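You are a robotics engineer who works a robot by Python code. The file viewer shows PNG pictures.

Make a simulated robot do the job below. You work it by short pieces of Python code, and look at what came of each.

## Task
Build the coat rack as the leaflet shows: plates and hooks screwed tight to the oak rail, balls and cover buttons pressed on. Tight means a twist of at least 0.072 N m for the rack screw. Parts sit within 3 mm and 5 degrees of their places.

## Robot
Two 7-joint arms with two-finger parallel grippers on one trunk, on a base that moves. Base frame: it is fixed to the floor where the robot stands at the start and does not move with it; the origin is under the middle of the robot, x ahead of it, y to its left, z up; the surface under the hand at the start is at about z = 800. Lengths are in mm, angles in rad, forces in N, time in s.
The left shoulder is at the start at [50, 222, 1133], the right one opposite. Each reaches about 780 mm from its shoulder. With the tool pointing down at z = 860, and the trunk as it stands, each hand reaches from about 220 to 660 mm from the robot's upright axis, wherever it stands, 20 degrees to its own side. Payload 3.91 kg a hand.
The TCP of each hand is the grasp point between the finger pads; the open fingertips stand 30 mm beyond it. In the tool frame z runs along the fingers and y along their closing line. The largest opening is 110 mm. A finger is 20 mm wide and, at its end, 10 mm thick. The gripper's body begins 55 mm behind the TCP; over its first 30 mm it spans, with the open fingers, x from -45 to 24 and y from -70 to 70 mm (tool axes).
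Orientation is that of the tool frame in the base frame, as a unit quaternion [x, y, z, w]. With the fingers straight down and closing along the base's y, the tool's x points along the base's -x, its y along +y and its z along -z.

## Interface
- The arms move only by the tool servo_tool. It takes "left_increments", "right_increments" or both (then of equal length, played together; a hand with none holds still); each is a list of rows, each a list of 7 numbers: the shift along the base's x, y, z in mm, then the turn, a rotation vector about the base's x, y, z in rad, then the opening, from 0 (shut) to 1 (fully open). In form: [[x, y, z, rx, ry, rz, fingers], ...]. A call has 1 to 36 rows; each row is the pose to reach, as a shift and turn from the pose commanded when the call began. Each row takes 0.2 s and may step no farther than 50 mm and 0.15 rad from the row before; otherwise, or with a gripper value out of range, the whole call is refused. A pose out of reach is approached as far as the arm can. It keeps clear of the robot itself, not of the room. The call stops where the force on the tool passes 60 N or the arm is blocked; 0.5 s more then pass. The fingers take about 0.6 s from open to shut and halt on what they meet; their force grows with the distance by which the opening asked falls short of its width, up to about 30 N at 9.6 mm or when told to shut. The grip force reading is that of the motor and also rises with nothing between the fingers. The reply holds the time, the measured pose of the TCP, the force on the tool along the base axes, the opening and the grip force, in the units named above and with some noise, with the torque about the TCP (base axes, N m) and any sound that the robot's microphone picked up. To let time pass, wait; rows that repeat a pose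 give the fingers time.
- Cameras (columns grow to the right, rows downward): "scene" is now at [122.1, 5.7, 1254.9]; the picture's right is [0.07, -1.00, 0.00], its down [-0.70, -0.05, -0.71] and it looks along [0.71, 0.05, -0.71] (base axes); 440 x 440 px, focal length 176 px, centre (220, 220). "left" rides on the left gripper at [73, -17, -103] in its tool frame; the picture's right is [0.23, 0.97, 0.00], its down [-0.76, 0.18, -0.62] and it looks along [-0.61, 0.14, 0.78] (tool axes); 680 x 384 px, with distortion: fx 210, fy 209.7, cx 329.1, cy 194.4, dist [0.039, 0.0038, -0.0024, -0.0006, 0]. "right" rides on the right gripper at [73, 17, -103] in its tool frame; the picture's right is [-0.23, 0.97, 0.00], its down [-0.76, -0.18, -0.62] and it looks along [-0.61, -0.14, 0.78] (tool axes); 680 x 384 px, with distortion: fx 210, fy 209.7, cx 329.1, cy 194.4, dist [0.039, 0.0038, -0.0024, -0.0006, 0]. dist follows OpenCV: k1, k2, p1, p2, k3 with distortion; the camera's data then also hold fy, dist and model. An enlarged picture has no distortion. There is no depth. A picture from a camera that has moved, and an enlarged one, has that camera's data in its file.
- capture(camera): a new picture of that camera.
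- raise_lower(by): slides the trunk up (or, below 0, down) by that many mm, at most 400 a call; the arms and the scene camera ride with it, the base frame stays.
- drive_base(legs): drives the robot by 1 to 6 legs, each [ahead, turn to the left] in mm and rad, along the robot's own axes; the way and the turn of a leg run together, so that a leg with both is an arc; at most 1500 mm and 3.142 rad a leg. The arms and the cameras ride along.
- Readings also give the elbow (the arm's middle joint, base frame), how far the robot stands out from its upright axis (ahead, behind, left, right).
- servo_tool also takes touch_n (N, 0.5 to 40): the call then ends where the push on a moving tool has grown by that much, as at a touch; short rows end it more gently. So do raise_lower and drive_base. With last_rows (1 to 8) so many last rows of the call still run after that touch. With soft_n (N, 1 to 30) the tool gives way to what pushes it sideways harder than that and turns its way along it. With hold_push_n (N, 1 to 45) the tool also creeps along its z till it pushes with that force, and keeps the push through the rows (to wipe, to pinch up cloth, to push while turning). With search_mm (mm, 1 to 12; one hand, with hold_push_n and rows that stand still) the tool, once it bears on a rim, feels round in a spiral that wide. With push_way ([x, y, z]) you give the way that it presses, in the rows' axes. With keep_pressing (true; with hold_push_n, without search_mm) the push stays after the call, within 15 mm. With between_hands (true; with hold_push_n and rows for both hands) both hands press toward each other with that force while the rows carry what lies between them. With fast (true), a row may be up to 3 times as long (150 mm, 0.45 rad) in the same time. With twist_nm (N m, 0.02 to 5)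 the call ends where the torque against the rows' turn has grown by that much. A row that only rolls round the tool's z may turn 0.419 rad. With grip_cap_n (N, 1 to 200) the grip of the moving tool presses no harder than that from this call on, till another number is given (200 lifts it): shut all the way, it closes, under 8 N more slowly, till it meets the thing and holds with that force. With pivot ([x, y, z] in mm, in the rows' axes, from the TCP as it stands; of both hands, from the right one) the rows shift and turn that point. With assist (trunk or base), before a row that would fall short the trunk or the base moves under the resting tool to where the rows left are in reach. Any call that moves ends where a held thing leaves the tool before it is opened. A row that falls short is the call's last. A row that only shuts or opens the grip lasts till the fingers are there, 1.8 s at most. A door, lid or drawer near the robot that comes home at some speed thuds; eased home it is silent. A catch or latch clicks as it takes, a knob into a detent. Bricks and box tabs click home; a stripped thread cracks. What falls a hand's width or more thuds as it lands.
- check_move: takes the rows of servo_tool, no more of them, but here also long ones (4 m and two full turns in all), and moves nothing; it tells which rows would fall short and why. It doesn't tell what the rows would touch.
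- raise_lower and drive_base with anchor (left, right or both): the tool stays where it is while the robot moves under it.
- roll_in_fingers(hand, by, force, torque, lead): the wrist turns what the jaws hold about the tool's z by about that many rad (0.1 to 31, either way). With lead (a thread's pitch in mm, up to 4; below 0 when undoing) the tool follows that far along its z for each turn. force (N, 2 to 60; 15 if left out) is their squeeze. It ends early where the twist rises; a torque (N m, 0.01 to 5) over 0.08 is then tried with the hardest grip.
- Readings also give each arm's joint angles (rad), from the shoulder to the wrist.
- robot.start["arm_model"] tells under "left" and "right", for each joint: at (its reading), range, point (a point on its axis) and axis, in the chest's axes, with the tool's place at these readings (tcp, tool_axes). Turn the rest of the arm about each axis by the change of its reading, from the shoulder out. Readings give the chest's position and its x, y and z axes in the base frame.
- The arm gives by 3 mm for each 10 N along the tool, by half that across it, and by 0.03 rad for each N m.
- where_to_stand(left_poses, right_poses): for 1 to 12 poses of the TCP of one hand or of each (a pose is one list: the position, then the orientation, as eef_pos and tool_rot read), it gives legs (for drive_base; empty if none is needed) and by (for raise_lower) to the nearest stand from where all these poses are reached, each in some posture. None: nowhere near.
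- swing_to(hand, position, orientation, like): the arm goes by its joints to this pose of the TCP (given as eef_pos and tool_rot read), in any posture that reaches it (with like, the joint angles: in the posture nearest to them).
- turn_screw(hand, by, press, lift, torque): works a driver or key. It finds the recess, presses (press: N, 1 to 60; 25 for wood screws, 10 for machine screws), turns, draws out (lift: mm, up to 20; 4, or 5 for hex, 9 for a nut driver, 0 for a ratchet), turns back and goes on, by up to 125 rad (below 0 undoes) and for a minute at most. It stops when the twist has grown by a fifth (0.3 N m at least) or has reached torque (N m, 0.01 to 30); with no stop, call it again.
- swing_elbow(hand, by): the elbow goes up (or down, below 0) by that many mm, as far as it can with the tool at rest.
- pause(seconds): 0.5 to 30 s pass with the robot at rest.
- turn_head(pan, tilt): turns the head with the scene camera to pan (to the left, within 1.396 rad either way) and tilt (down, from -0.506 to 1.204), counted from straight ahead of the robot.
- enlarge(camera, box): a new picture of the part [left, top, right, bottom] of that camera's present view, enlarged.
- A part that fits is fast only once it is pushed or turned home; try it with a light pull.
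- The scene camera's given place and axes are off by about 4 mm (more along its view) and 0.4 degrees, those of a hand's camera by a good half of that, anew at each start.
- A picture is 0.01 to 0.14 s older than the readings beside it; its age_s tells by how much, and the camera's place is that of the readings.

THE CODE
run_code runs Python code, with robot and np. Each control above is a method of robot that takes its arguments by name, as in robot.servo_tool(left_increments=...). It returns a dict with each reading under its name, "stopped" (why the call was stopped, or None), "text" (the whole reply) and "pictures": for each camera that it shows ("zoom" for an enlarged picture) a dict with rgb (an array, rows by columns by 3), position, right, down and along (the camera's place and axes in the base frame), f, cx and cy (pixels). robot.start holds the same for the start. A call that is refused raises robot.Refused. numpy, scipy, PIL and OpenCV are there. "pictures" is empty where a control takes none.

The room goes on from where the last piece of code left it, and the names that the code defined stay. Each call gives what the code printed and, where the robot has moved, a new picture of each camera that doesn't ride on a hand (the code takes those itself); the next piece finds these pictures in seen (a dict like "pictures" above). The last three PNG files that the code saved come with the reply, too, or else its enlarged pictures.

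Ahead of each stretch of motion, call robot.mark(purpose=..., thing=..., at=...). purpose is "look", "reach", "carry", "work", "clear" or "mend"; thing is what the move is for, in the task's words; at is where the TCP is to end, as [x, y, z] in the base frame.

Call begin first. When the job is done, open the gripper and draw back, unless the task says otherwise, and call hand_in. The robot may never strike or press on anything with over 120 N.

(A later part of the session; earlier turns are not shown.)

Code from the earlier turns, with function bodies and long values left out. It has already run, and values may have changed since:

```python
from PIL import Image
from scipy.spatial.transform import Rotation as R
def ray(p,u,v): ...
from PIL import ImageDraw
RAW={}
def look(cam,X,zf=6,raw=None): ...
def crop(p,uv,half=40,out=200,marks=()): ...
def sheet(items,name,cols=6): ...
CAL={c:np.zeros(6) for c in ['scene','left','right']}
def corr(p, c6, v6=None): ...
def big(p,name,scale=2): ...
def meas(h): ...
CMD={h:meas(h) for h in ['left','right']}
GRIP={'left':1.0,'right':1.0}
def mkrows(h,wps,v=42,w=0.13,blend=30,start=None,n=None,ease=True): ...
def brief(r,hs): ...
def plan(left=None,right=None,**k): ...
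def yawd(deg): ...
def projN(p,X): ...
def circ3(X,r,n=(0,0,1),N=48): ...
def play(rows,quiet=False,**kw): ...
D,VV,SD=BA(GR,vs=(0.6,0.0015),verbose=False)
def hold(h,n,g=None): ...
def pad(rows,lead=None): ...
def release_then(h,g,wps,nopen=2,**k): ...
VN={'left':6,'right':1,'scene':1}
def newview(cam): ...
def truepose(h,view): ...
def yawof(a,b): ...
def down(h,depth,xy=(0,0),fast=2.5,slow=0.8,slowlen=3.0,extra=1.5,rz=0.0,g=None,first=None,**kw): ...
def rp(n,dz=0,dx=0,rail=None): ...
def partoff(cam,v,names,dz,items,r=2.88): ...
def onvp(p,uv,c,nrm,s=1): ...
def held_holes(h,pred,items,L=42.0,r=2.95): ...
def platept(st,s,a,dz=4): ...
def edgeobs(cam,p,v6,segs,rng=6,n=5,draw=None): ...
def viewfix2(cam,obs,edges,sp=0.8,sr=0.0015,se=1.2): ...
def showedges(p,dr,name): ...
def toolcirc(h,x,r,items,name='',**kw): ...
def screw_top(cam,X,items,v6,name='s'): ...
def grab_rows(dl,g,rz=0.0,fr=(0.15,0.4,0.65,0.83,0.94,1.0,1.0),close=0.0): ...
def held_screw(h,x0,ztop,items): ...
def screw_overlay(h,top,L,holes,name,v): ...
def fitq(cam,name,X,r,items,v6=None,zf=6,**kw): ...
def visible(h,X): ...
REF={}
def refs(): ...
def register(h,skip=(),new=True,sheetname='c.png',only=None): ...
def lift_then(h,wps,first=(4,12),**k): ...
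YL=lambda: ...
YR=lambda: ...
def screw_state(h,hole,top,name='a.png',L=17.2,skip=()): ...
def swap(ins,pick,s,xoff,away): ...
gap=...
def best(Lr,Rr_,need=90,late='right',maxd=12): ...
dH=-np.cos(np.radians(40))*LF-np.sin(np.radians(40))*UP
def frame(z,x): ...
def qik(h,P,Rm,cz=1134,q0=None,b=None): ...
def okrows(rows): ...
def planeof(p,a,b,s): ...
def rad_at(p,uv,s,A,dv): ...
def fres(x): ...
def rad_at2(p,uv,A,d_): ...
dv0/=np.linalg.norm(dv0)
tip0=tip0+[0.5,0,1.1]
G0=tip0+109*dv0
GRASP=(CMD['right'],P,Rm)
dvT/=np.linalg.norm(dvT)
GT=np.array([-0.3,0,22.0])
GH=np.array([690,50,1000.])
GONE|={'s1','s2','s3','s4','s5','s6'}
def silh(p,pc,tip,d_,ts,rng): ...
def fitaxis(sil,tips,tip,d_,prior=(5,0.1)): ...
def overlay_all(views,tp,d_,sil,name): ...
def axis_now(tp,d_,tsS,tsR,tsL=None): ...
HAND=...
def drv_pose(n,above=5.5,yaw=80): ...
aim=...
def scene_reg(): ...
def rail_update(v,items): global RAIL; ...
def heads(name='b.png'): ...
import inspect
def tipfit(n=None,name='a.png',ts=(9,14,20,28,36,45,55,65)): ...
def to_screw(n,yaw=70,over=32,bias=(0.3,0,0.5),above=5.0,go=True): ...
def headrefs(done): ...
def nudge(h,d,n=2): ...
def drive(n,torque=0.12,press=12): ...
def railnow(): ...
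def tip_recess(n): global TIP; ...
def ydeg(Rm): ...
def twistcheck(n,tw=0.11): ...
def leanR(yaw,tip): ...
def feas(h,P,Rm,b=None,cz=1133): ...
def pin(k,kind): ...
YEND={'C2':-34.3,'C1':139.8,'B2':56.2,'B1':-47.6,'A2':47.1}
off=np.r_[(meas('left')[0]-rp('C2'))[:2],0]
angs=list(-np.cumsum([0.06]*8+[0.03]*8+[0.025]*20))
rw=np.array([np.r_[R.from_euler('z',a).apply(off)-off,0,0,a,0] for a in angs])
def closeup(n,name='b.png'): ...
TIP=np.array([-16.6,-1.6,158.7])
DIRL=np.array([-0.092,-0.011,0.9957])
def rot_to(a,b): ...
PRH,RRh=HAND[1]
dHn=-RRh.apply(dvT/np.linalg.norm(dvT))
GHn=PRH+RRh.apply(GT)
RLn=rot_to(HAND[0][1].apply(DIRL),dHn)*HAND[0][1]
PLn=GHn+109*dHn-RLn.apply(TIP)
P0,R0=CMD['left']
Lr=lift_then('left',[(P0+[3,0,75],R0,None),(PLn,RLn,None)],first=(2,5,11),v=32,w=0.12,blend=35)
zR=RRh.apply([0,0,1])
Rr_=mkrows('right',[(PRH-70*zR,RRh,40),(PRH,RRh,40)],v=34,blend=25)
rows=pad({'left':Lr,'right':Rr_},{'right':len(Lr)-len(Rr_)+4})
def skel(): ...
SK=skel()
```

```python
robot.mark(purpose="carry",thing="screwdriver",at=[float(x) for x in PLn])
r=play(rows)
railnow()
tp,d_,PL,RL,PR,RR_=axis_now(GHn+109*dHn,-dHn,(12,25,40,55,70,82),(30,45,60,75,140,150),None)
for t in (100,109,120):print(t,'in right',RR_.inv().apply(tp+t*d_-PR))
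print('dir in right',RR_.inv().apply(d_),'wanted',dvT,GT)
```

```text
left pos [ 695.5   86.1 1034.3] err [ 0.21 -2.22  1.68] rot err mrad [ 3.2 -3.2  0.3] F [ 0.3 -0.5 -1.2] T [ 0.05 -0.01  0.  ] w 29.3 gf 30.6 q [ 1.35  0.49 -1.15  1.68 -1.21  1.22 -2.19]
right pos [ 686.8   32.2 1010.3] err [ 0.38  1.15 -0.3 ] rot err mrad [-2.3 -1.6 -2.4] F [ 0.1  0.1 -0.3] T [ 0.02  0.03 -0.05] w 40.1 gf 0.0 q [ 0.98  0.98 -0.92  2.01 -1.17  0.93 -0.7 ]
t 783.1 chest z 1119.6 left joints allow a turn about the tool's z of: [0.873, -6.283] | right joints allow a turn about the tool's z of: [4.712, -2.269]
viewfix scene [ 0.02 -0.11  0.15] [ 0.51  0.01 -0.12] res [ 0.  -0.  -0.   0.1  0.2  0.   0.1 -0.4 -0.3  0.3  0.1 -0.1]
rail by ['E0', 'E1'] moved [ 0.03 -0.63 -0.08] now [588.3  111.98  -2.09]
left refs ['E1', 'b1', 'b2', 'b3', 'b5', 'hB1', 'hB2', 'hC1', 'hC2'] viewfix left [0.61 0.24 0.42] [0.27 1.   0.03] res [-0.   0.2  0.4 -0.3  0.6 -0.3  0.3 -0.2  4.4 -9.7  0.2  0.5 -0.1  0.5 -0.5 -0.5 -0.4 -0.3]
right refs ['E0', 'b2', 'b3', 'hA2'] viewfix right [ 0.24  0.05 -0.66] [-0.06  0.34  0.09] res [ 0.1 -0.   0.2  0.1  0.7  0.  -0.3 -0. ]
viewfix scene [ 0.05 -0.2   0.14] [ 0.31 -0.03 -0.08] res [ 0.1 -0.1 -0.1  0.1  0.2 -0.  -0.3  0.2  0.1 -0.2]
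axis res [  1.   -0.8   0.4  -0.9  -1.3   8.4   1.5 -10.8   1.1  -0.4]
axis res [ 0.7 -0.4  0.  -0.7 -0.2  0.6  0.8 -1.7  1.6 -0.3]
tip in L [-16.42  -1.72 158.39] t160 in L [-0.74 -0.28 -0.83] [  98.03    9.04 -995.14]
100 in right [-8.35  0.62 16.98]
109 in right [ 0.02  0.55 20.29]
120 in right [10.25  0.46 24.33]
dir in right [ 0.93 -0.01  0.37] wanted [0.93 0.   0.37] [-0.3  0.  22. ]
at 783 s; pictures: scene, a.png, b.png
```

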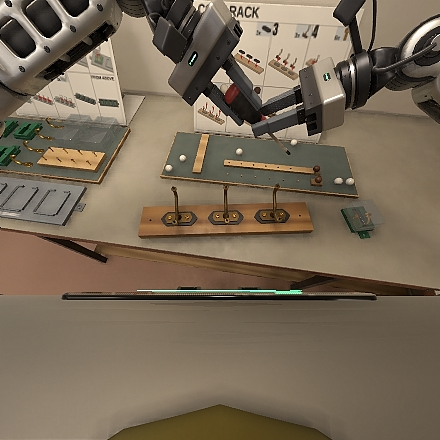

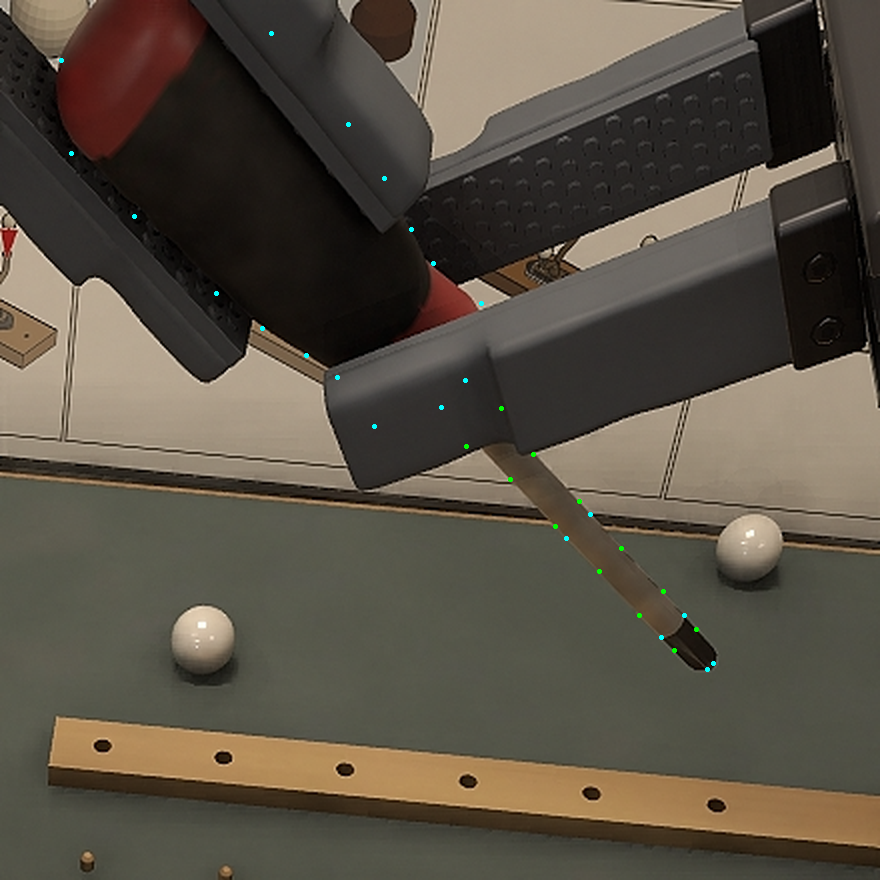

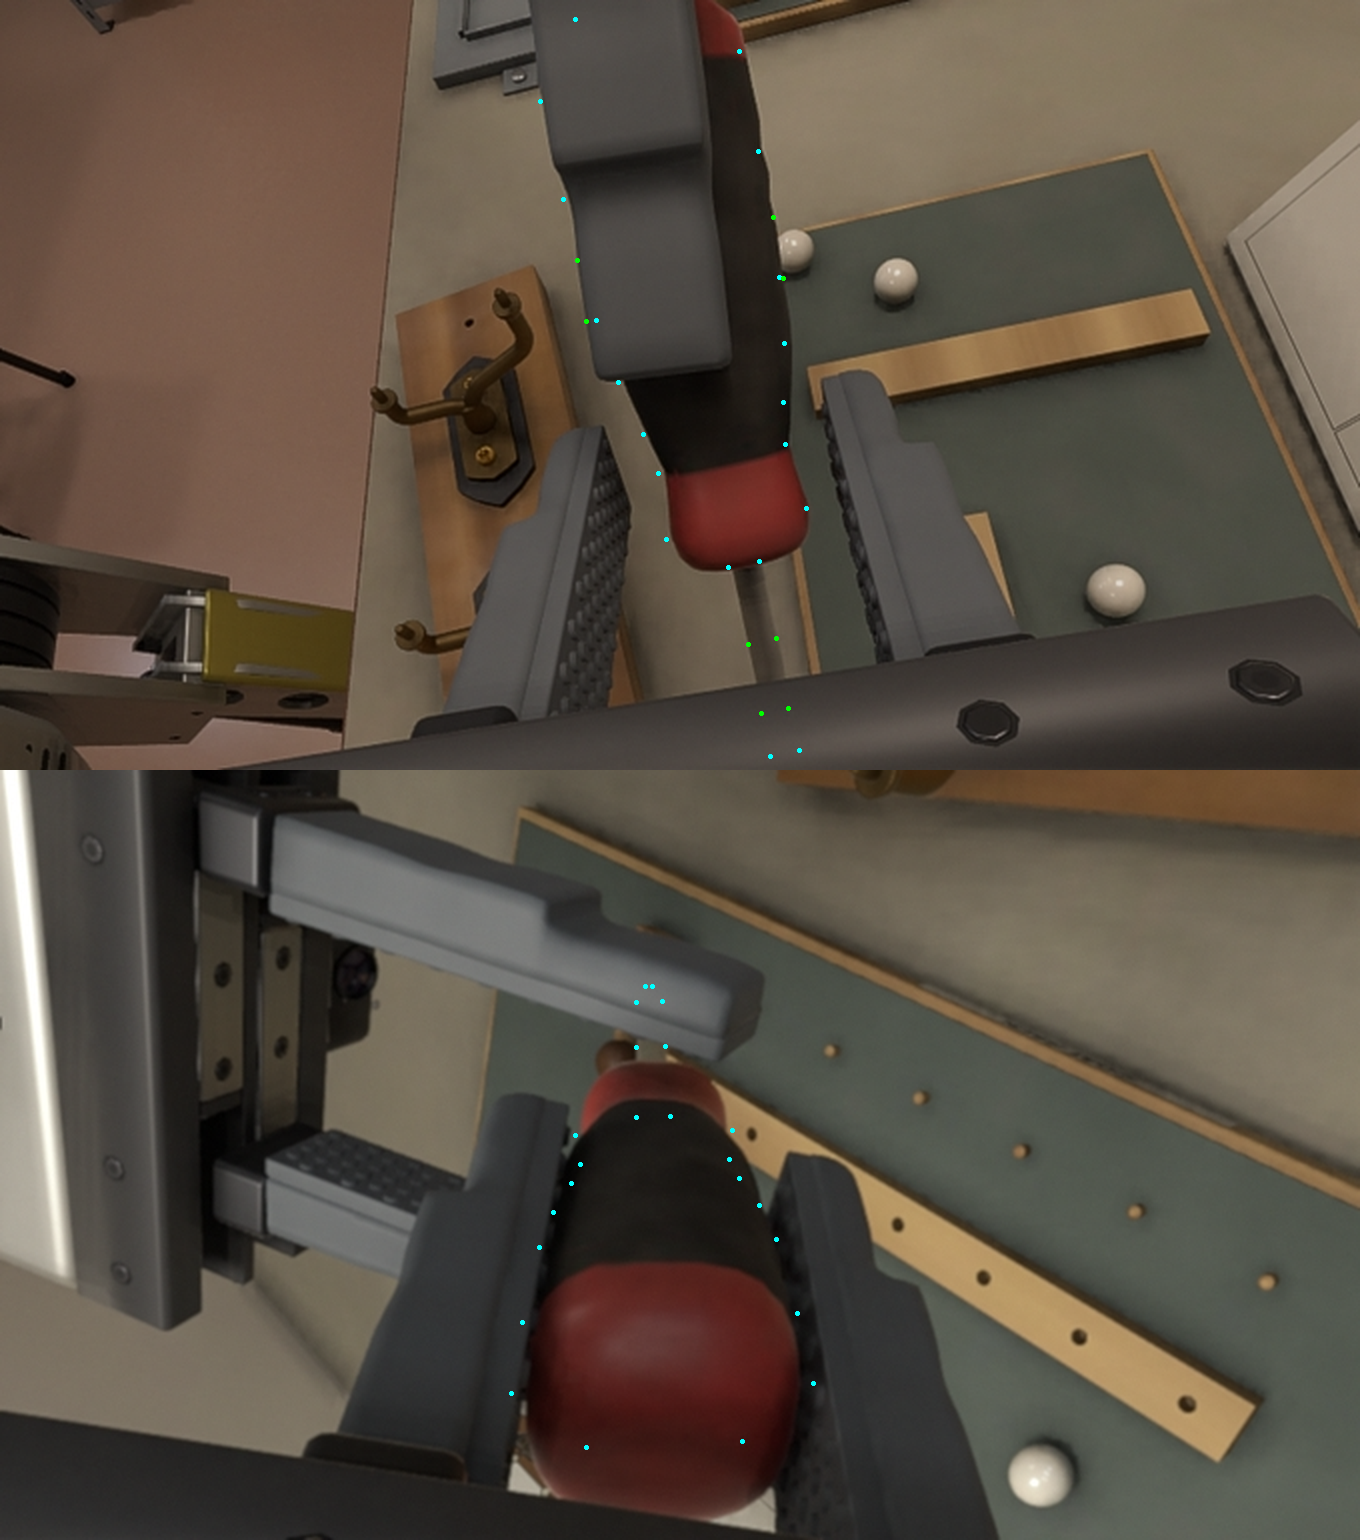

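```python
d=-1.7*zR+0.4*RRh.apply([0,1,0])
rw=np.array([np.r_[d,0,0,0,g/110] for g in (34,29,0,0)])
robot.mark(purpose="reach",thing="screwdriver",at=[float(x) for x in CMD['right'][0]+d])
r=play({'right':rw});brief(r,['left'])
ims=[]
for cam,names in (('right',['b1','b2','b3']),('left',['b3','b4','b5','b6']),('scene',['b1','b2','b3','b4','b5','b6'])):
    newview(cam)
    for n in names:
        X=D[n]
        if cam!='scene' and not visible(cam,X):continue
        p=look(cam,X,8);pc=corr(p,CAL[cam],None);uv=projN(pc,X)[0];hf=np.linalg.norm(np.diff(projN(pc,[X,X+pc['right']*18]),axis=0))
        im=crop(p,uv,hf,260);a=np.asarray(im).astype(float);ims.append((Image.fromarray((255*(a/255)**0.7).astype(np.uint8)),cam+' '+n))
sheet(ims,'a.png',5)
p=look('scene',[700,-160,826],8);big(p,'b.png')
```

```text
right pos [ 686.9   29.4 1011.5] err [ 0.37 -0.1   0.11] rot err mrad [-0.5 -3.7 -2. ] F [0.2 0.5 0. ] T [ 0.   -0.01  0.02] w 26.7 gf 30.1 q [ 0.98  0.98 -0.91  2.   -1.17  0.93 -0.71]
t 784.1 chest z 1119.5 right joints allow a turn about the tool's z of: [4.712, -2.269]
left pos [ 695.4   86.1 1034.1] err [ 0.11 -2.22  1.48] rot err mrad [ 3.2 -3.2  0.3] F [-0.2 -0.6 -0.3] T [ 0.03  0.05 -0.03] w 29.3 gf 30.1 q [ 1.35  0.49 -1.15  1.68 -1.21  1.22 -2.19]
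t 784.1 chest z 1119.5 right joints allow a turn about the tool's z of: [4.712, -2.269]
at 784 s; pictures: scene, a.png, b.png
```

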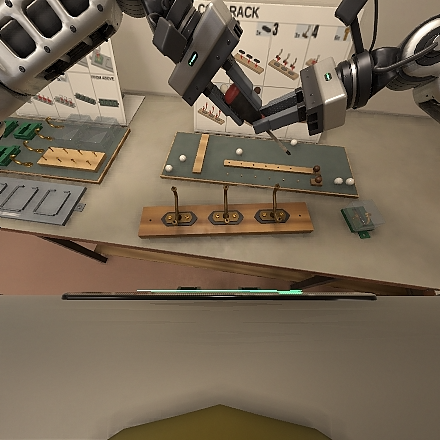

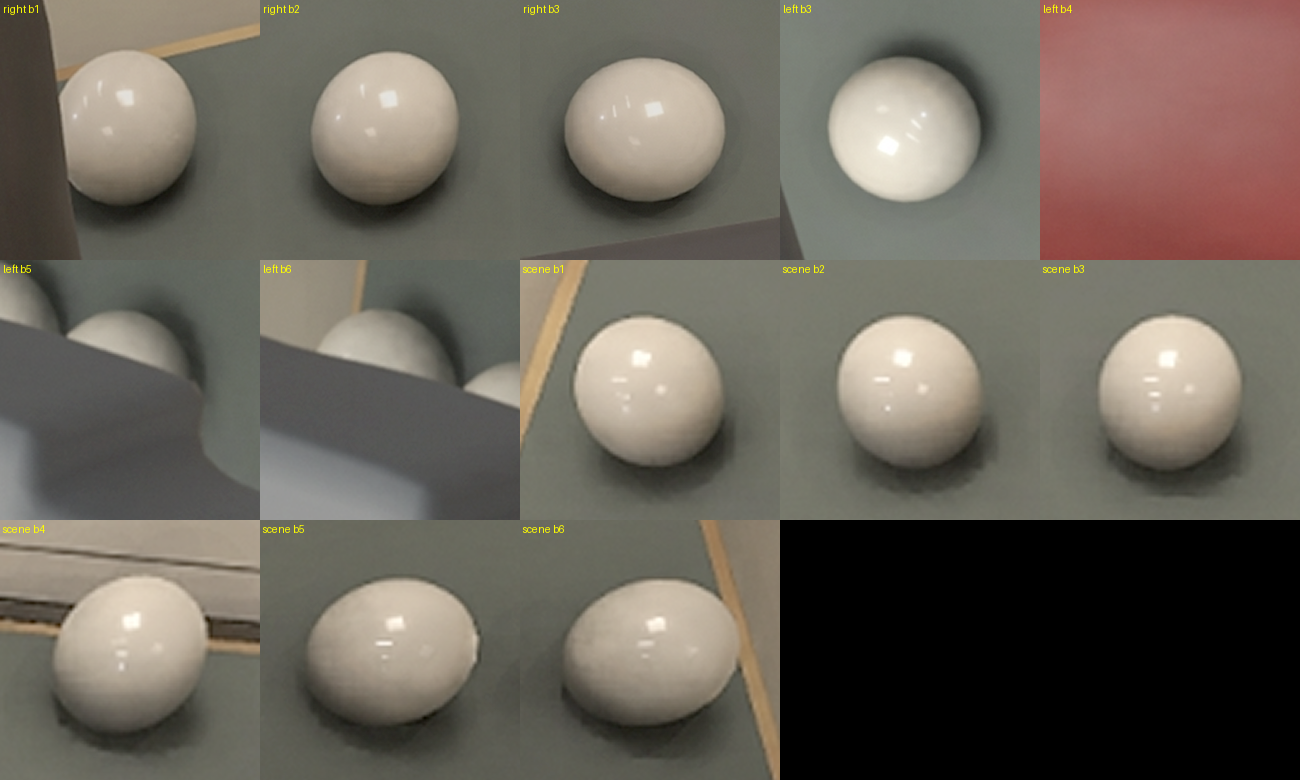

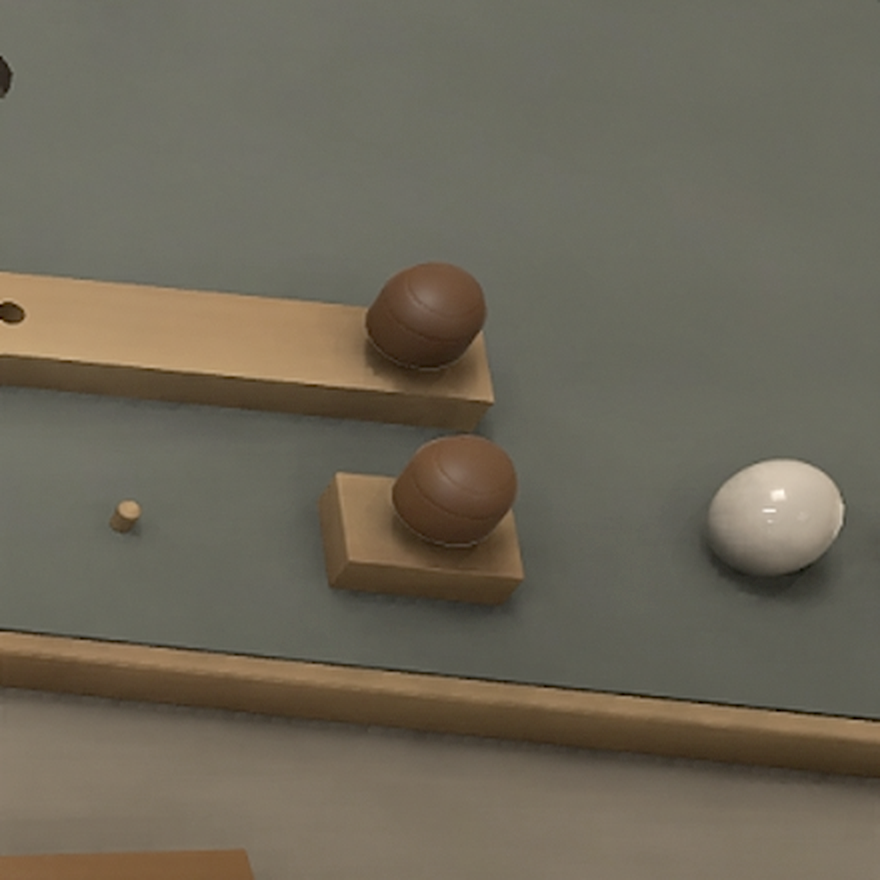

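```python
BZ=24.5
PG,RG=GRASP[1],GRASP[2]
P0,R0=CMD['left'];zL=R0.apply([0,0,1]);PRc,RRc=CMD['right']
Hb1=D['b1']+[0,0,BZ+3.5]
Lr=release_then('left',42,[(P0-55*zL,R0,42),(Hb1+[-10,-10,90],yawd(0),32),(Hb1+[0,0,30],yawd(0),32),(Hb1,yawd(0),32)],nopen=3,v=34,w=0.12,blend=25)
Rr_=np.vstack([hold('right',3),mkrows('right',[(PRc+32*dHn,RRc,None),(PG+[0,0,55],RG,None),(PG+[0,0,4],RG,None)],v=24,w=0.10,blend=16)])
rows=pad({'left':Lr,'right':Rr_})
for xl,xr in zip(rows['left'],rows['right']):
    Rl=R.from_rotvec(xl[3:6])*R0;Rq=R.from_rotvec(xr[3:6])*RRc;g=PRc+xr[:3]+Rq.apply(GT);dv=Rq.apply(dvT/np.linalg.norm(dvT))
    print('tip',(g-109*dv).round(0),'butt in left',Rl.inv().apply(g+76*dv-P0-xl[:3]).round(0),'L',(P0+xl[:3]).round(0),round(xl[6]*110))
print(gap(rows),okrows(rows))
```

```text
tip [675. -34. 931.] butt in left [ -0.  -1. -25.] L [ 695.   88. 1033.] 42
tip [675. -34. 931.] butt in left [ -0.  -1. -25.] L [ 695.   88. 1033.] 42
tip [675. -34. 931.] butt in left [ -0.  -1. -25.] L [ 695.   88. 1033.] 42
tip [673. -43. 923.] butt in left [-1. -1.  5.] L [ 699.  101. 1044.] 42
tip [674. -61. 910.] butt in left [-7. -6. 58.] L [ 708.  128. 1060.] 42
tip [686. -79. 902.] butt in left [-19. -29.  80.] L [ 715.  148. 1047.] 40
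tip [699. -97. 897.] butt in left [-30. -55.  92.] L [ 721.  164. 1031.] 39
tip [ 712. -113.  891.] butt in left [-40. -86. 100.] L [ 726.  180. 1014.] 38
tip [ 725. -130.  886.] butt in left [ -48. -119.  103.] L [732. 196. 997.] 37
tip [ 739. -145.  882.] butt in left [ -53. -155.  101.] L [738. 212. 980.] 35
tip [ 752. -159.  878.] butt in left [ -57. -193.   92.] L [743. 228. 964.] 34
tip [ 763. -171.  869.] butt in left [ -56. -230.   77.] L [749. 245. 945.] 33
tip [ 765. -172.  848.] butt in left [ -47. -248.   57.] L [756. 256. 915.] 32
tip [ 765. -172.  831.] butt in left [ -42. -253.   42.] L [761. 261. 884.] 32
tip [ 765. -172.  824.] butt in left [ -41. -254.   26.] L [762. 263. 859.] 32
tip [ 765. -172.  824.] butt in left [ -41. -254.   14.] L [762. 263. 848.] 32
[ 47.  47.  47.  77. 129. 159. 183. 209. 236. 251. 258. 266. 272. 278. 281. 283.] True
at 784 s; pictures: scene
```

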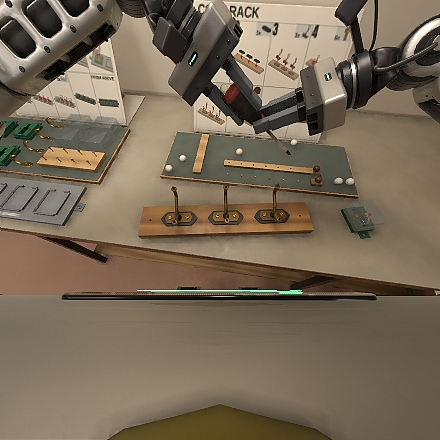

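```python
robot.mark(purpose="carry",thing="screwdriver",at=[float(x) for x in PG+[0,0,4]])
r=play(rows)
def ballintool(h,X,name=None,items=None):
    """ray of a ball seen by the hand camera, in world (with the view's correction)"""
    items=[] if items is None else items
    ok,p,uv=fitq(h,name or 'ball',X,9.9,items,v6=VV[h+str(VN[h])],sphere=True,sign=-1,zf=3.5)
    pc=corr(p,CAL[h],VV[h+str(VN[h])]);return ok,ray(pc,*uv),items
railnow()
vl,PL,RL=register('left',sheetname='a.png');print('L true-CMD',PL-CMD['left'][0],'b1 in tool',RL.inv().apply(D['b1']-PL))
vr,PR,RR_=register('right',sheetname=None);print('R true-CMD',PR-CMD['right'][0],'to place',PG-PR,(RG*RR_.inv()).as_rotvec()*1000)
ims=[Image.fromarray(np.asarray(RAW[h]['rgb']).astype(np.uint8)) for h in ('left','right')]
M=Image.new('RGB',(1360,384));M.paste(ims[0],(0,0));M.paste(ims[1],(680,0));M.save('b.png')
```

```text
left pos [763.4 264.4 847.9] err [ 1.43  1.67 -0.12] rot err mrad [ 0. -0. -4.] F [ 0.8  0.2 -0.5] T [0.05 0.02 0.02] w 31.9 gf 0.0 q [ 1.36  0.62 -1.54  1.6  -1.75  1.48 -2.08]
right pos [785.9 -74.  848. ] err [ 0.38  0.55 -1.58] rot err mrad [-3.5  2.4 -1.1] F [0.5 0.  0.7] T [0.02 0.02 0.  ] w 26.6 gf 29.9 q [ 1.12  0.74 -1.18  1.4  -1.57  1.3  -0.9 ]
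t 788.0 chest z 1119.6 left joints allow a turn about the tool's z of: [0.873, -5.236] | right joints allow a turn about the tool's z of: [3.84, -2.094]
viewfix scene [ 0.04 -0.15  0.1 ] [ 0.35 -0.14 -0.03] res [-0.1  0.2 -0.  -0.2  0.4 -0.1 -0.3  0.2  0.1 -0.2]
rail by ['E0', 'E1'] moved [-0.03  0.05  0.  ] now [588.27 112.02  -2.09]
left refs ['b1'] viewfix left [-0.7  -0.13 -0.04] [ 0.07 -0.35 -0.05] res [-0.2 -0. ]
L true-CMD [0.51 1.8  0.49] b1 in tool [ 0.54 -1.77 28.49]
right refs ['E1', 'hC1', 'hC2'] viewfix right [-0.13  0.44  0.83] [ 1.15  0.39 -1.71] res [ 0.7 -0.9 -0.   0.4 -0.7  0.5]
R true-CMD [ 0.87 -0.76 -0.63] to place [-0.87  0.76 -3.37] [ 2.77 -3.64 -2.62]
at 788 s; pictures: scene, a.png, b.png
```

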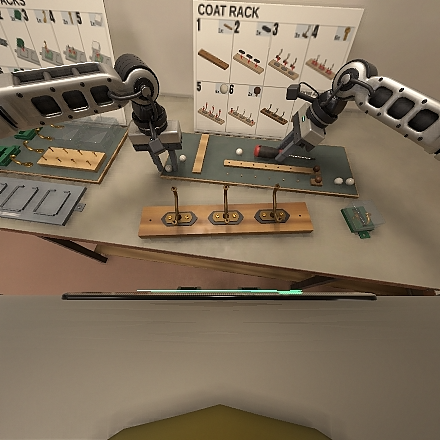

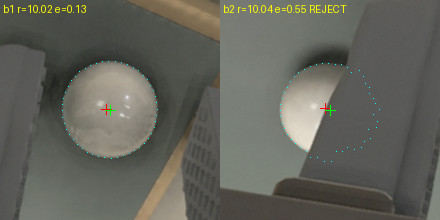

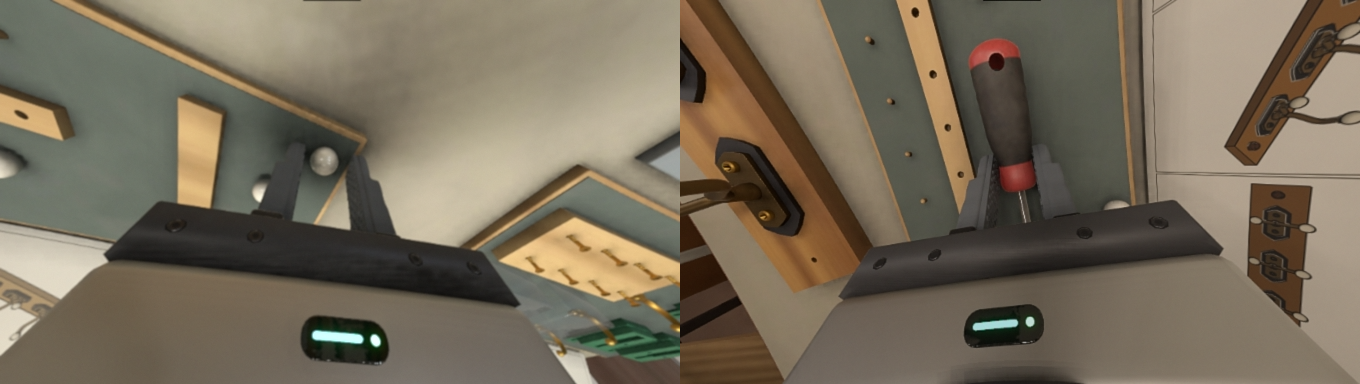

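```python
robot.mark(purpose="carry",thing="screwdriver",at=[float(x) for x in PG])
r=down('right',3.4,xy=(-0.5,0.5),fast=1.2,slow=0.8,slowlen=2.4,extra=2.5,touch_n=3)
vr,PR,RR_=register('right',sheetname=None);print('to place',PG-PR)
```

```text
right pos [785.8 -75.6 844.7] err [ 0.78 -1.55  0.  ] rot err mrad [ 0.7  0.3 -0.1] F [0.5 0.7 0.2] T [0.03 0.   0.  ] w 26.6 gf 29.8 q [ 1.11  0.74 -1.18  1.39 -1.57  1.29 -0.91]
t 790.5 chest z 1119.5 right joints allow a turn about the tool's z of: [3.84, -2.094] | stopped in row 8 (right hand): the force on the tool changed by as much as was asked; the commanded pose now lies on the row's line, as far along as the tool got
went down 3.3 of 3.4
right refs ['E1', 'hC2'] viewfix right [ 0.39 -0.1   0.58] [ 1.25  0.57 -0.85] res [ 0.6 -0.7 -0.5  0.7]
to place [-1.21  0.7   0.64]
at 790 s; pictures: scene, 1522_zoom.png, 1523_zoom.png, 1524_zoom.png
```

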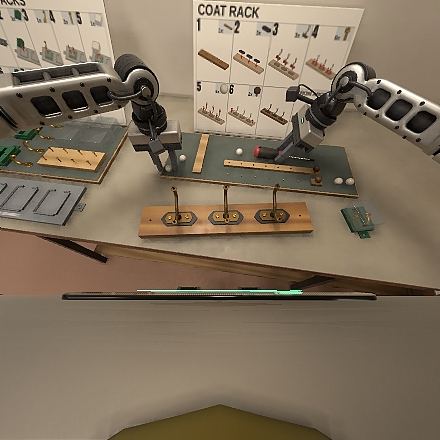

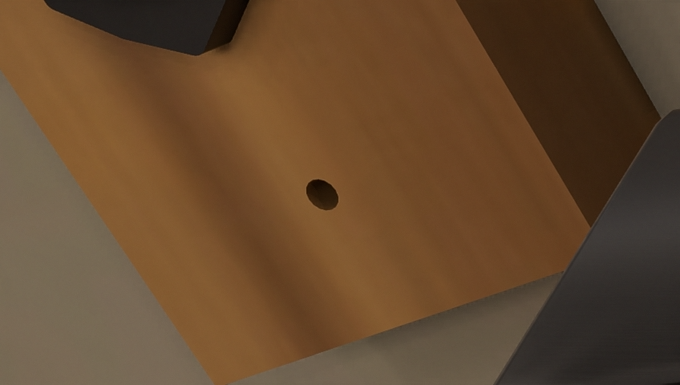

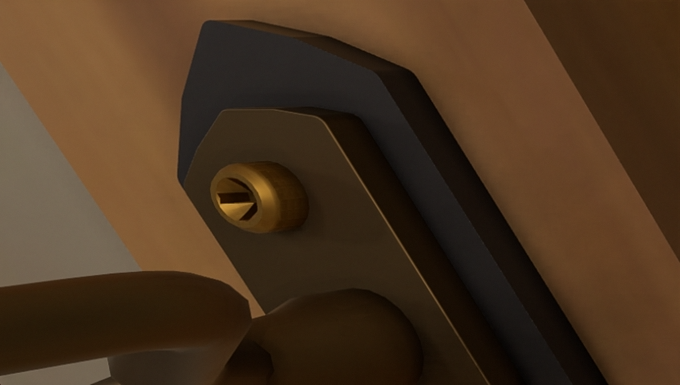

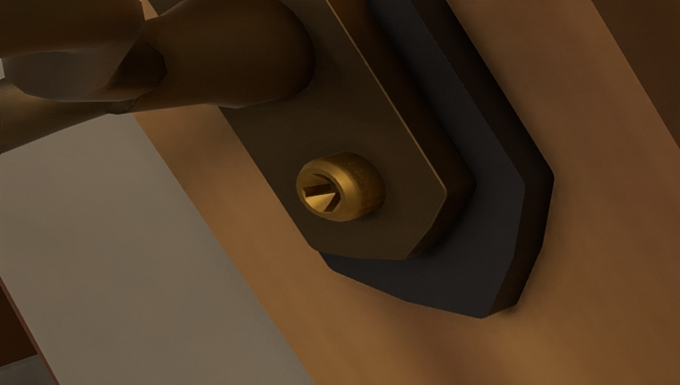

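```python
PIN={'t':(40,61.2,69.6),'s':(-30,35.2,43.8)}
def collar(n):return rp(n[0]+'p',8+PIN[n[1]][1],PIN[n[1]][0])
def pintip(n):return rp(n[0]+'p',8+PIN[n[1]][2],PIN[n[1]][0])
def pick_then(h,dl,wps,g_open=32,**k):
    """correct and sink by dl, shut, lift and follow wps"""
    dl=np.array(dl,float);c,Rm=CMD[h];g0=GRIP[h]
    a=np.array([np.r_[dl*[1,1,0.6],0,0,0,g0],np.r_[dl,0,0,0,26/110],np.r_[dl,0,0,0,0],np.r_[dl,0,0,0,0]])
    CMD[h]=(c+dl,Rm);GRIP[h]=0.0
    try:b=lift_then(h,wps,**k)
    finally:CMD[h]=(c,Rm);GRIP[h]=g0
    b[:,:3]+=dl
    return np.vstack([a,b])
HAs=pintip('As')+[0,0,3+8.5+BZ]
Lr=pick_then('left',[-0.5,-1.7,-3.9],[(D['b1']+[-10,-3,118],None,None),(HAs+[6,0,48],None,None),(HAs,None,None)],first=(3,12),v=36,blend=35)
Hb4=D['b4']+[0,0,BZ+3.5];zR=RG.apply([0,0,1])
Rr_=release_then('right',37,[(CMD['right'][0]-42*zR,None,37),(Hb4+[0,0,40],yawd(-100),32),(Hb4,yawd(-100),32)],nopen=3,v=20,w=0.09,blend=16)
rows=pad({'left':Lr,'right':Rr_})
for xl,xr in zip(rows['left'],rows['right']):
    Rq=R.from_rotvec(xr[3:6])*CMD['right'][1];b=CMD['left'][0]+xl[:3]-[0,0,33]
    print('ball foot',b.round(0),'clear',np.linalg.norm(SK-b,axis=1).min().round(0),round(xl[6]*110),'R tips',(CMD['right'][0]+xr[:3]+Rq.apply([0,0,30])).round(0))
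print(gap(rows),okrows(rows))
```

```text
ball foot [761. 261. 813.] clear 146.0 32 R tips [788. -62. 818.]
ball foot [761. 261. 811.] clear 146.0 26 R tips [788. -62. 818.]
ball foot [761. 261. 811.] clear 146.0 0 R tips [788. -62. 818.]
ball foot [761. 261. 811.] clear 146.0 0 R tips [787. -66. 827.]
ball foot [761. 261. 814.] clear 145.0 0 R tips [785. -74. 844.]
ball foot [761. 261. 823.] clear 142.0 0 R tips [793. -86. 855.]
ball foot [759. 261. 842.] clear 136.0 0 R tips [804. -96. 856.]
ball foot [755. 260. 876.] clear 129.0 0 R tips [ 816. -106.  856.]
ball foot [736. 257. 903.] clear 109.0 0 R tips [ 828. -115.  857.]
ball foot [704. 251. 910.] clear 76.0 0 R tips [ 839. -125.  855.]
ball foot [670. 246. 913.] clear 45.0 0 R tips [ 844. -130.  839.]
ball foot [637. 240. 916.] clear 22.0 0 R tips [ 844. -130.  825.]
ball foot [603. 234. 919.] clear 36.0 0 R tips [ 844. -130.  818.]
ball foot [572. 229. 910.] clear 38.0 0 R tips [ 844. -130.  818.]
ball foot [564. 228. 886.] clear 13.0 0 R tips [ 844. -130.  818.]
ball foot [562. 228. 874.] clear 1.0 0 R tips [ 844. -130.  818.]
[280. 281. 281. 287. 297. 301. 296. 292. 296. 311. 330. 350. 372. 386. 385. 384.] True
at 790 s; pictures: scene
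```

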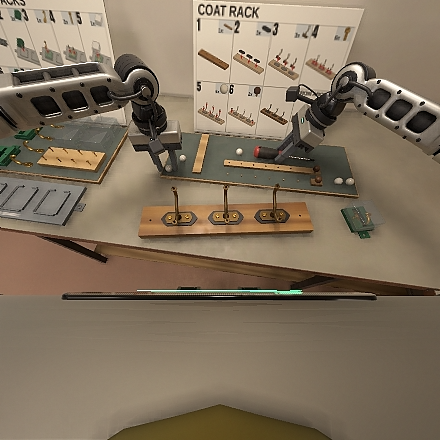

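```python
robot.mark(purpose="carry",thing="ball",at=[float(x) for x in HAs])
r=play(rows);GONE.add('b1')
def pinrefs():
    for k in 'ABC':
        for t in 'ts':REF['c'+k+t]=(collar(k+t),6.0,dict(srch=2.0,sign=0),0.8)
def inhand(h,guess=None,items=None,r=9.9):
    """ball centre in the tool frame, from the hand camera (ray and apparent size)"""
    v=h+str(VN[h]);P,Rm=truepose(h,v);g=np.array([0,0,BZ]) if guess is None else guess
    ok,p,uv=fitq(h,'held',P+Rm.apply(g),r,items if items is not None else [],v6=VV[v],sphere=True,sign=-1,zf=3.5)
    o,d=ray(corr(p,CAL[h],VV[v]),*uv);o=Rm.inv().apply(o-P);d=Rm.inv().apply(d)
    Xz=o+d*(g[2]-o[2])/d[2];Xy=o+d*(0-o[1])/d[1]
    print('held ball',ok,'at z',Xz,'if y=0',Xy);return Xz
railnow()
vl,PL,RL=register('left',sheetname='a.png');items=[];bt=inhand('left',items=items)
print('ball foot - pin tip',PL+RL.apply(bt+[0,0,8.5])-pintip('As'),'true-CMD',PL-CMD['left'][0])
def views(h,X,hf_mm=28,name='b.png',marks=()):
    ims=[]
    for cam in ('scene',h):
        v=cam+str(VN[cam]);p=look(cam,X,9 if cam=='scene' else 3.5);pc=corr(p,CAL[cam],VV.get(v));uv=projN(pc,X)[0];hf=np.linalg.norm(np.diff(projN(pc,[X,X+pc['right']*hf_mm]),axis=0))
        im=crop(p,uv,hf,600);a=np.asarray(im).astype(float);im=Image.fromarray((255*(a/255)**0.7).astype(np.uint8));d=ImageDraw.Draw(im)
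        for C,r_,col,sph in marks:
            for q in projN(pc,circ3(C,r_,C-pc['position'] if sph else (0,0,1),N=24)):x,y=(q-uv+hf)*300/hf;d.ellipse([x-1,y-1,x+1,y+1],fill=col)
        ims.append((im,cam))
    sheet(ims,name,2)
views('left',pintip('As'),marks=[(collar('As'),6,'red',0),(pintip('As'),1.3,'red',0),(PL+RL.apply(bt),9.9,'cyan',1)])
```

```text
left pos [561.9 230.6 905.5] err [-0.59  2.56 -1.91] rot err mrad [ 0. -0. -4.] F [-0.9 -0.1  0.3] T [ 0.03 -0.03 -0.02] w 18.4 gf 29.5 q [ 1.44  0.65 -1.53  2.37 -1.67  1.62 -1.36]
right pos [ 846.6 -129.3  848. ] err [ 2.11  0.29 -0.02] rot err mrad [ 0.  -0.  -2.4] F [-0.1  1.   0.5] T [-0.01  0.03 -0.02] w 32.2 gf 0.1 q [ 1.33  0.47 -1.36  0.92 -1.8   1.52 -1.04]
t 794.5 chest z 1116.1 left joints allow a turn about the tool's z of: [1.571, -4.363] | right joints allow a turn about the tool's z of: [4.014, -1.92]
viewfix scene [ 0.04 -0.19  0.13] [ 0.29 -0.07 -0.04] res [-0.1 -0.   0.3  0.  -0.3  0.2  0.1 -0.3]
rail by ['E1'] moved [ 0.04 -0.09  0.  ] now [588.31 111.94  -2.09]
left refs ['E0', 'hA2', 'hB1'] viewfix left [-0.3   0.38 -0.68] [-0.05  0.03 -0.81] res [ 0.3 -0.3 -0.3  0.2 -0.1  0.1]
held ball False at z [-0.1  -0.11 24.5 ] if y=0 [-0.66  0.   25.47]
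ball foot - pin tip [0.65 2.13 1.27] true-CMD [ 0.54  2.13 -1.73]
at 794 s; pictures: scene, a.png, b.png
```

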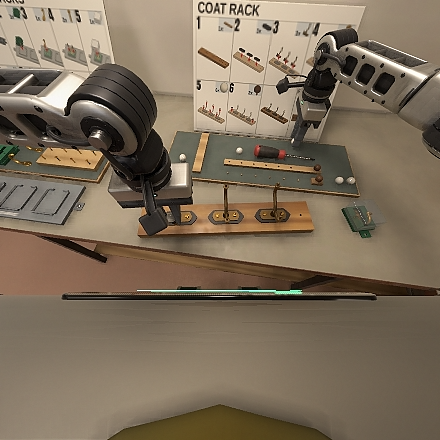

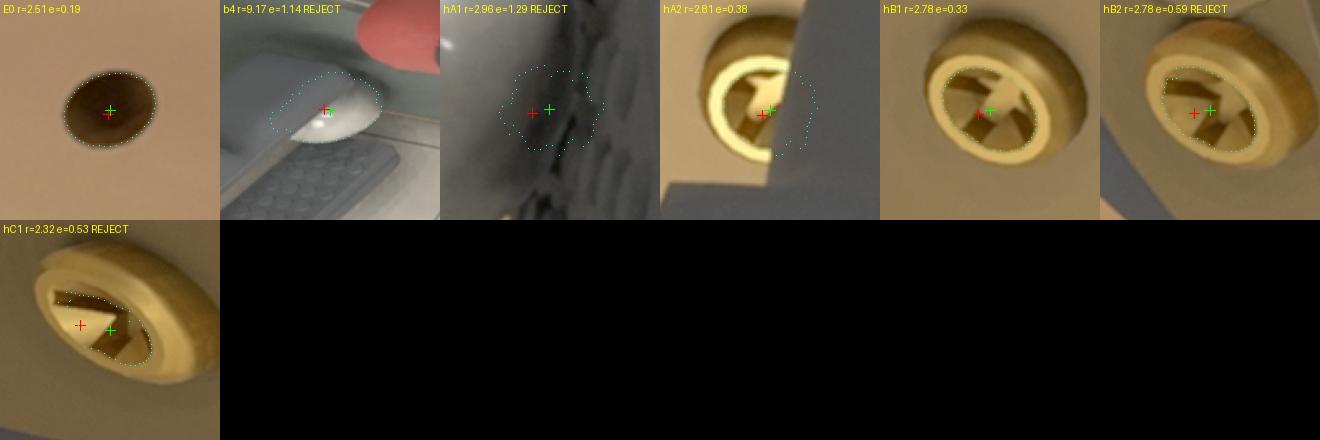

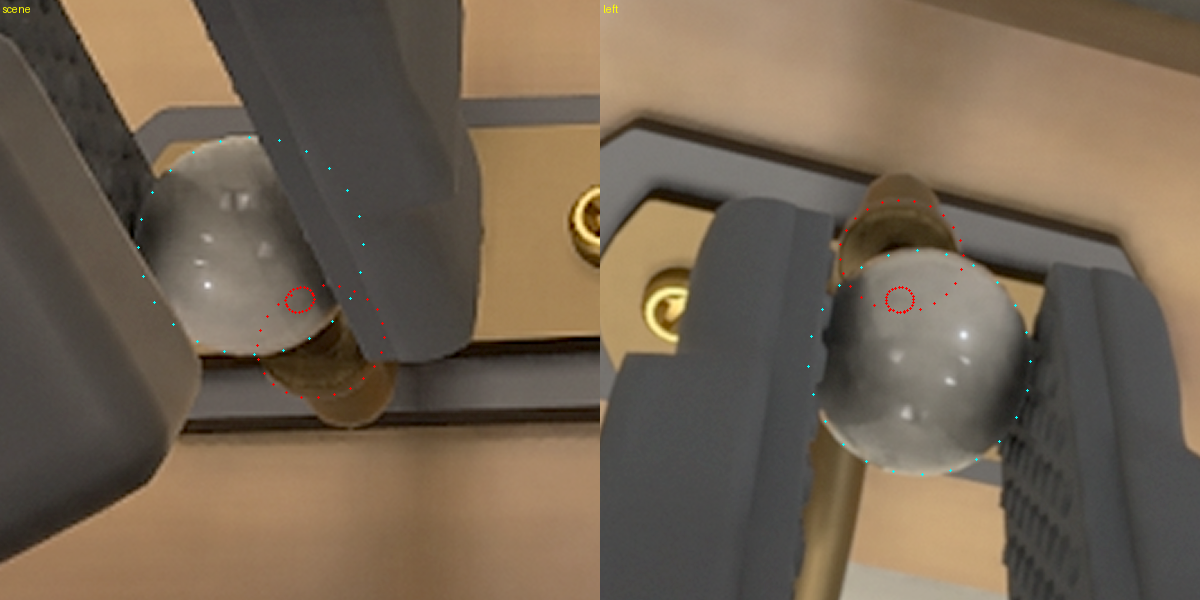

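```python
def ballstate(h,n,name='b.png',guess=None):
    railnow();v,P,Rm=register(h,sheetname=None);bt=inhand(h,guess)
    e=P+Rm.apply(bt+[0,0,8.5])-pintip(n);print('ball foot - pin tip',e,'true-CMD',P-CMD[h][0],'lean',(Rm.apply([0,0,1])[:2]*1000).round(1))
    views(h,pintip(n),name=name,marks=[(collar(n),6,'red',0),(pintip(n),1.3,'red',0),(P+Rm.apply(bt),9.9,'cyan',1),(collar(n)+[0,0,8.5],9.9,'lime',1)]);return e
robot.mark(purpose="carry",thing="ball",at=[float(x) for x in collar('As')+[0,0,8.5+BZ]])
r=down('left',9.8,xy=(-0.65,-2.2),first=[0,0.2],fast=1.2,slow=1.2,slowlen=2.4,extra=1.0,touch_n=3)
e=ballstate('left','As')
```

```text
left pos [561.7 228.3 896.8] err [-0.14  2.46  0.39] rot err mrad [ 0. -0. -4.] F [-0.9  0.3  3.1] T [ 0.01 -0.01  0.02] w 18.4 gf 30.2 q [ 1.42  0.65 -1.55  2.36 -1.71  1.61 -1.36]
t 797.0 chest z 1116.2 left joints allow a turn about the tool's z of: [1.571, -4.363]
went down 8.7 of 9.8
viewfix scene [ 0.03 -0.18  0.15] [ 0.26 -0.09 -0.09] res [ 0.  -0.   0.1 -0.  -0.1  0.2 -0.  -0.2]
rail by ['E1'] moved [-0.03 -0.02  0.  ] now [588.28 111.91  -2.09]
left refs ['E0', 'hB1', 'hB2'] viewfix left [ 0.25 -0.67 -0.75] [ 0.64 -0.13 -0.24] res [ 0.1 -0.1  0.3  0.  -0.3 -0. ]
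held ball False at z [-0.12 -0.09 24.5 ] if y=0 [-0.59  0.   25.3 ]
ball foot - pin tip [ 0.47  0.09 -7.45] true-CMD [1.   2.3  0.55] lean [-0.  -0.6]
at 797 s; pictures: scene, b.png
```

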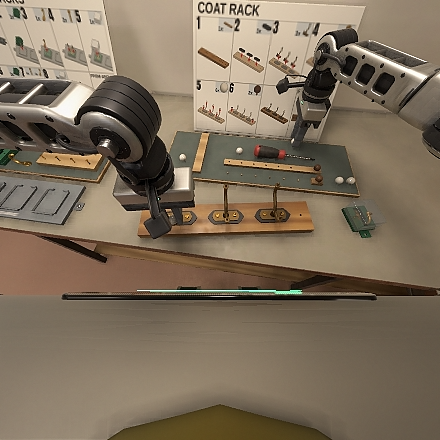

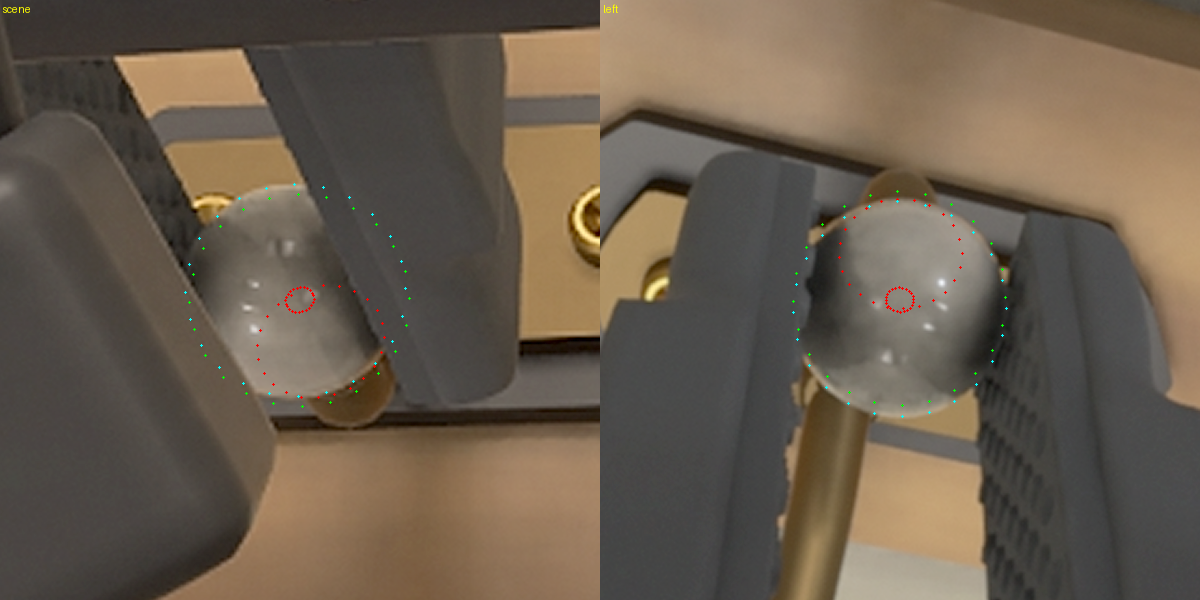

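```python
robot.mark(purpose="work",thing="ball",at=[float(x) for x in collar('As')+[0,0,8.5+BZ]])
c0=CMD['left']
r=play({'left':hold('left',6)},hold_push_n=22)
t=r['text'];print(t[t.index('stops so far'):])
e=ballstate('left','As')
```

```text
left pos [562.2 228.7 895. ] err [0.36 2.86 0.  ] rot err mrad [ 2. -6. -2.] F [-1.7  2.8 21.2] T [0.07 0.06 0.06] w 18.4 gf 30.4 q [ 1.41  0.65 -1.55  2.36 -1.72  1.61 -1.36]
t 798.4 chest z 1117.2 left joints allow a turn about the tool's z of: [1.571, -4.363] | heard: snap
stops so far: 1
viewfix scene [ 0.01 -0.16  0.15] [ 0.31 -0.1   0.01] res [ 0.1  0.1  0.1 -0.2 -0.2  0.3  0.1 -0.2]
rail by ['E1'] moved [0.03 0.06 0.  ] now [588.3  111.97  -2.09]
left refs ['E0', 'hB1'] viewfix left [-0.21  1.62  0.17] [-1.04 -0.27  0.74] res [-0.1  0.3  0.  -0.1]
held ball True at z [-0.64  0.05 24.5 ] if y=0 [-0.41  0.   24.1 ]
ball foot - pin tip [ 1.37 -0.02 -9.48] true-CMD [ 1.21  2.07 -0.07] lean [6.  0.4]
at 798 s; pictures: scene, b.png
```

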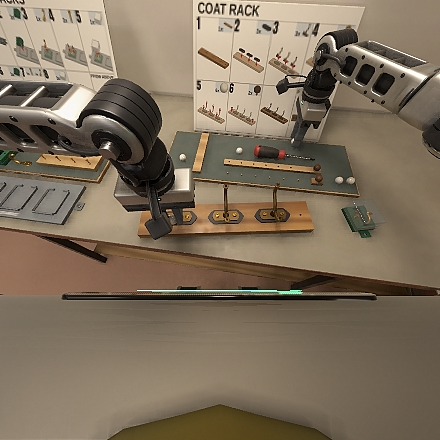

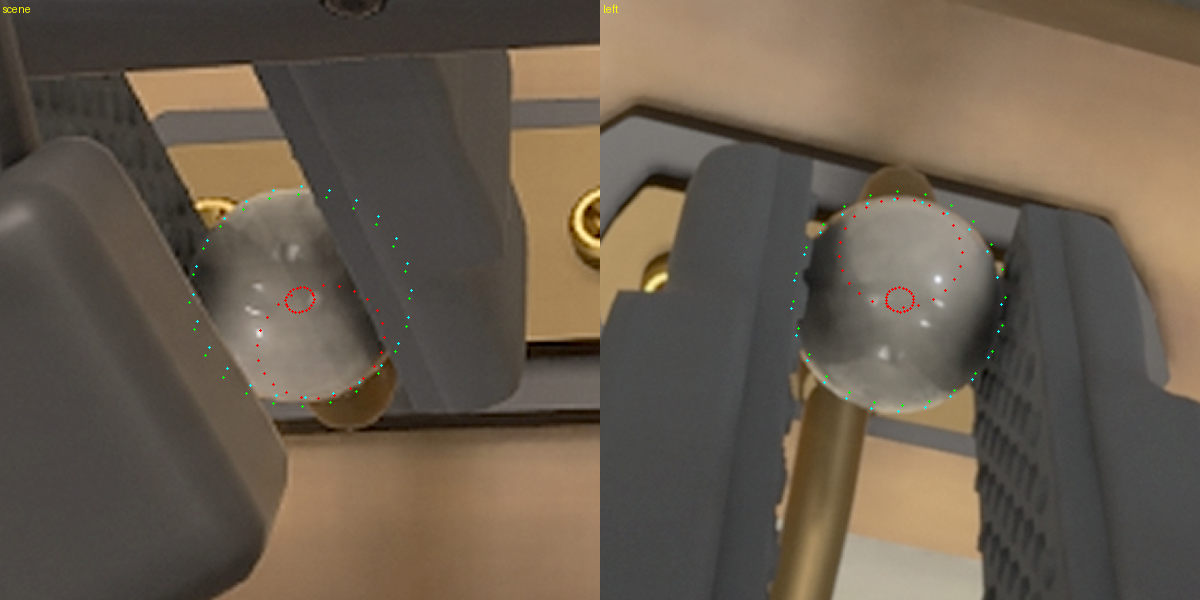

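```python
def pull(h,dz=2.0,n=4):
    z0=meas(h)[0][2];rw=np.array([[0,0,z,0,0,0,GRIP[h]] for z in [dz/2]+[dz]*n]);r=play({h:rw});print('rose',meas(h)[0][2]-z0);return r
robot.mark(purpose="work",thing="ball",at=[float(x) for x in CMD['left'][0]+[0,0,2]])
r=pull('left',2.0)
e=ballstate('left','As')
```

```text
left pos [562.2 228.7 894.9] err [ 0.36  2.86 -2.1 ] rot err mrad [ 0. -4. -4.] F [-1.5  2.2 15.7] T [0.06 0.   0.02] w 18.4 gf 30.2 q [ 1.41  0.65 -1.55  2.36 -1.72  1.61 -1.36]
t 799.5 chest z 1117.1 left joints allow a turn about the tool's z of: [1.571, -4.363]
rose -0.10000000000002274
viewfix scene [ 0.02 -0.18  0.14] [ 0.3  -0.04 -0.11] res [ 0.1  0.   0.  -0.1 -0.2  0.2  0.  -0.2]
rail by ['E1'] moved [ 0.03 -0.09  0.  ] now [588.33 111.89  -2.09]
left refs ['E0', 'hB1'] viewfix left [-0.28  1.65  0.26] [-1.05 -0.32  0.73] res [-0.1  0.3  0.  -0.1]
held ball True at z [-0.73  0.05 24.5 ] if y=0 [-0.51  0.   24.12]
ball foot - pin tip [ 1.46 -0.01 -9.62] true-CMD [ 1.28  1.99 -2.22] lean [4.8 0.3]
at 800 s; pictures: scene, b.png
```

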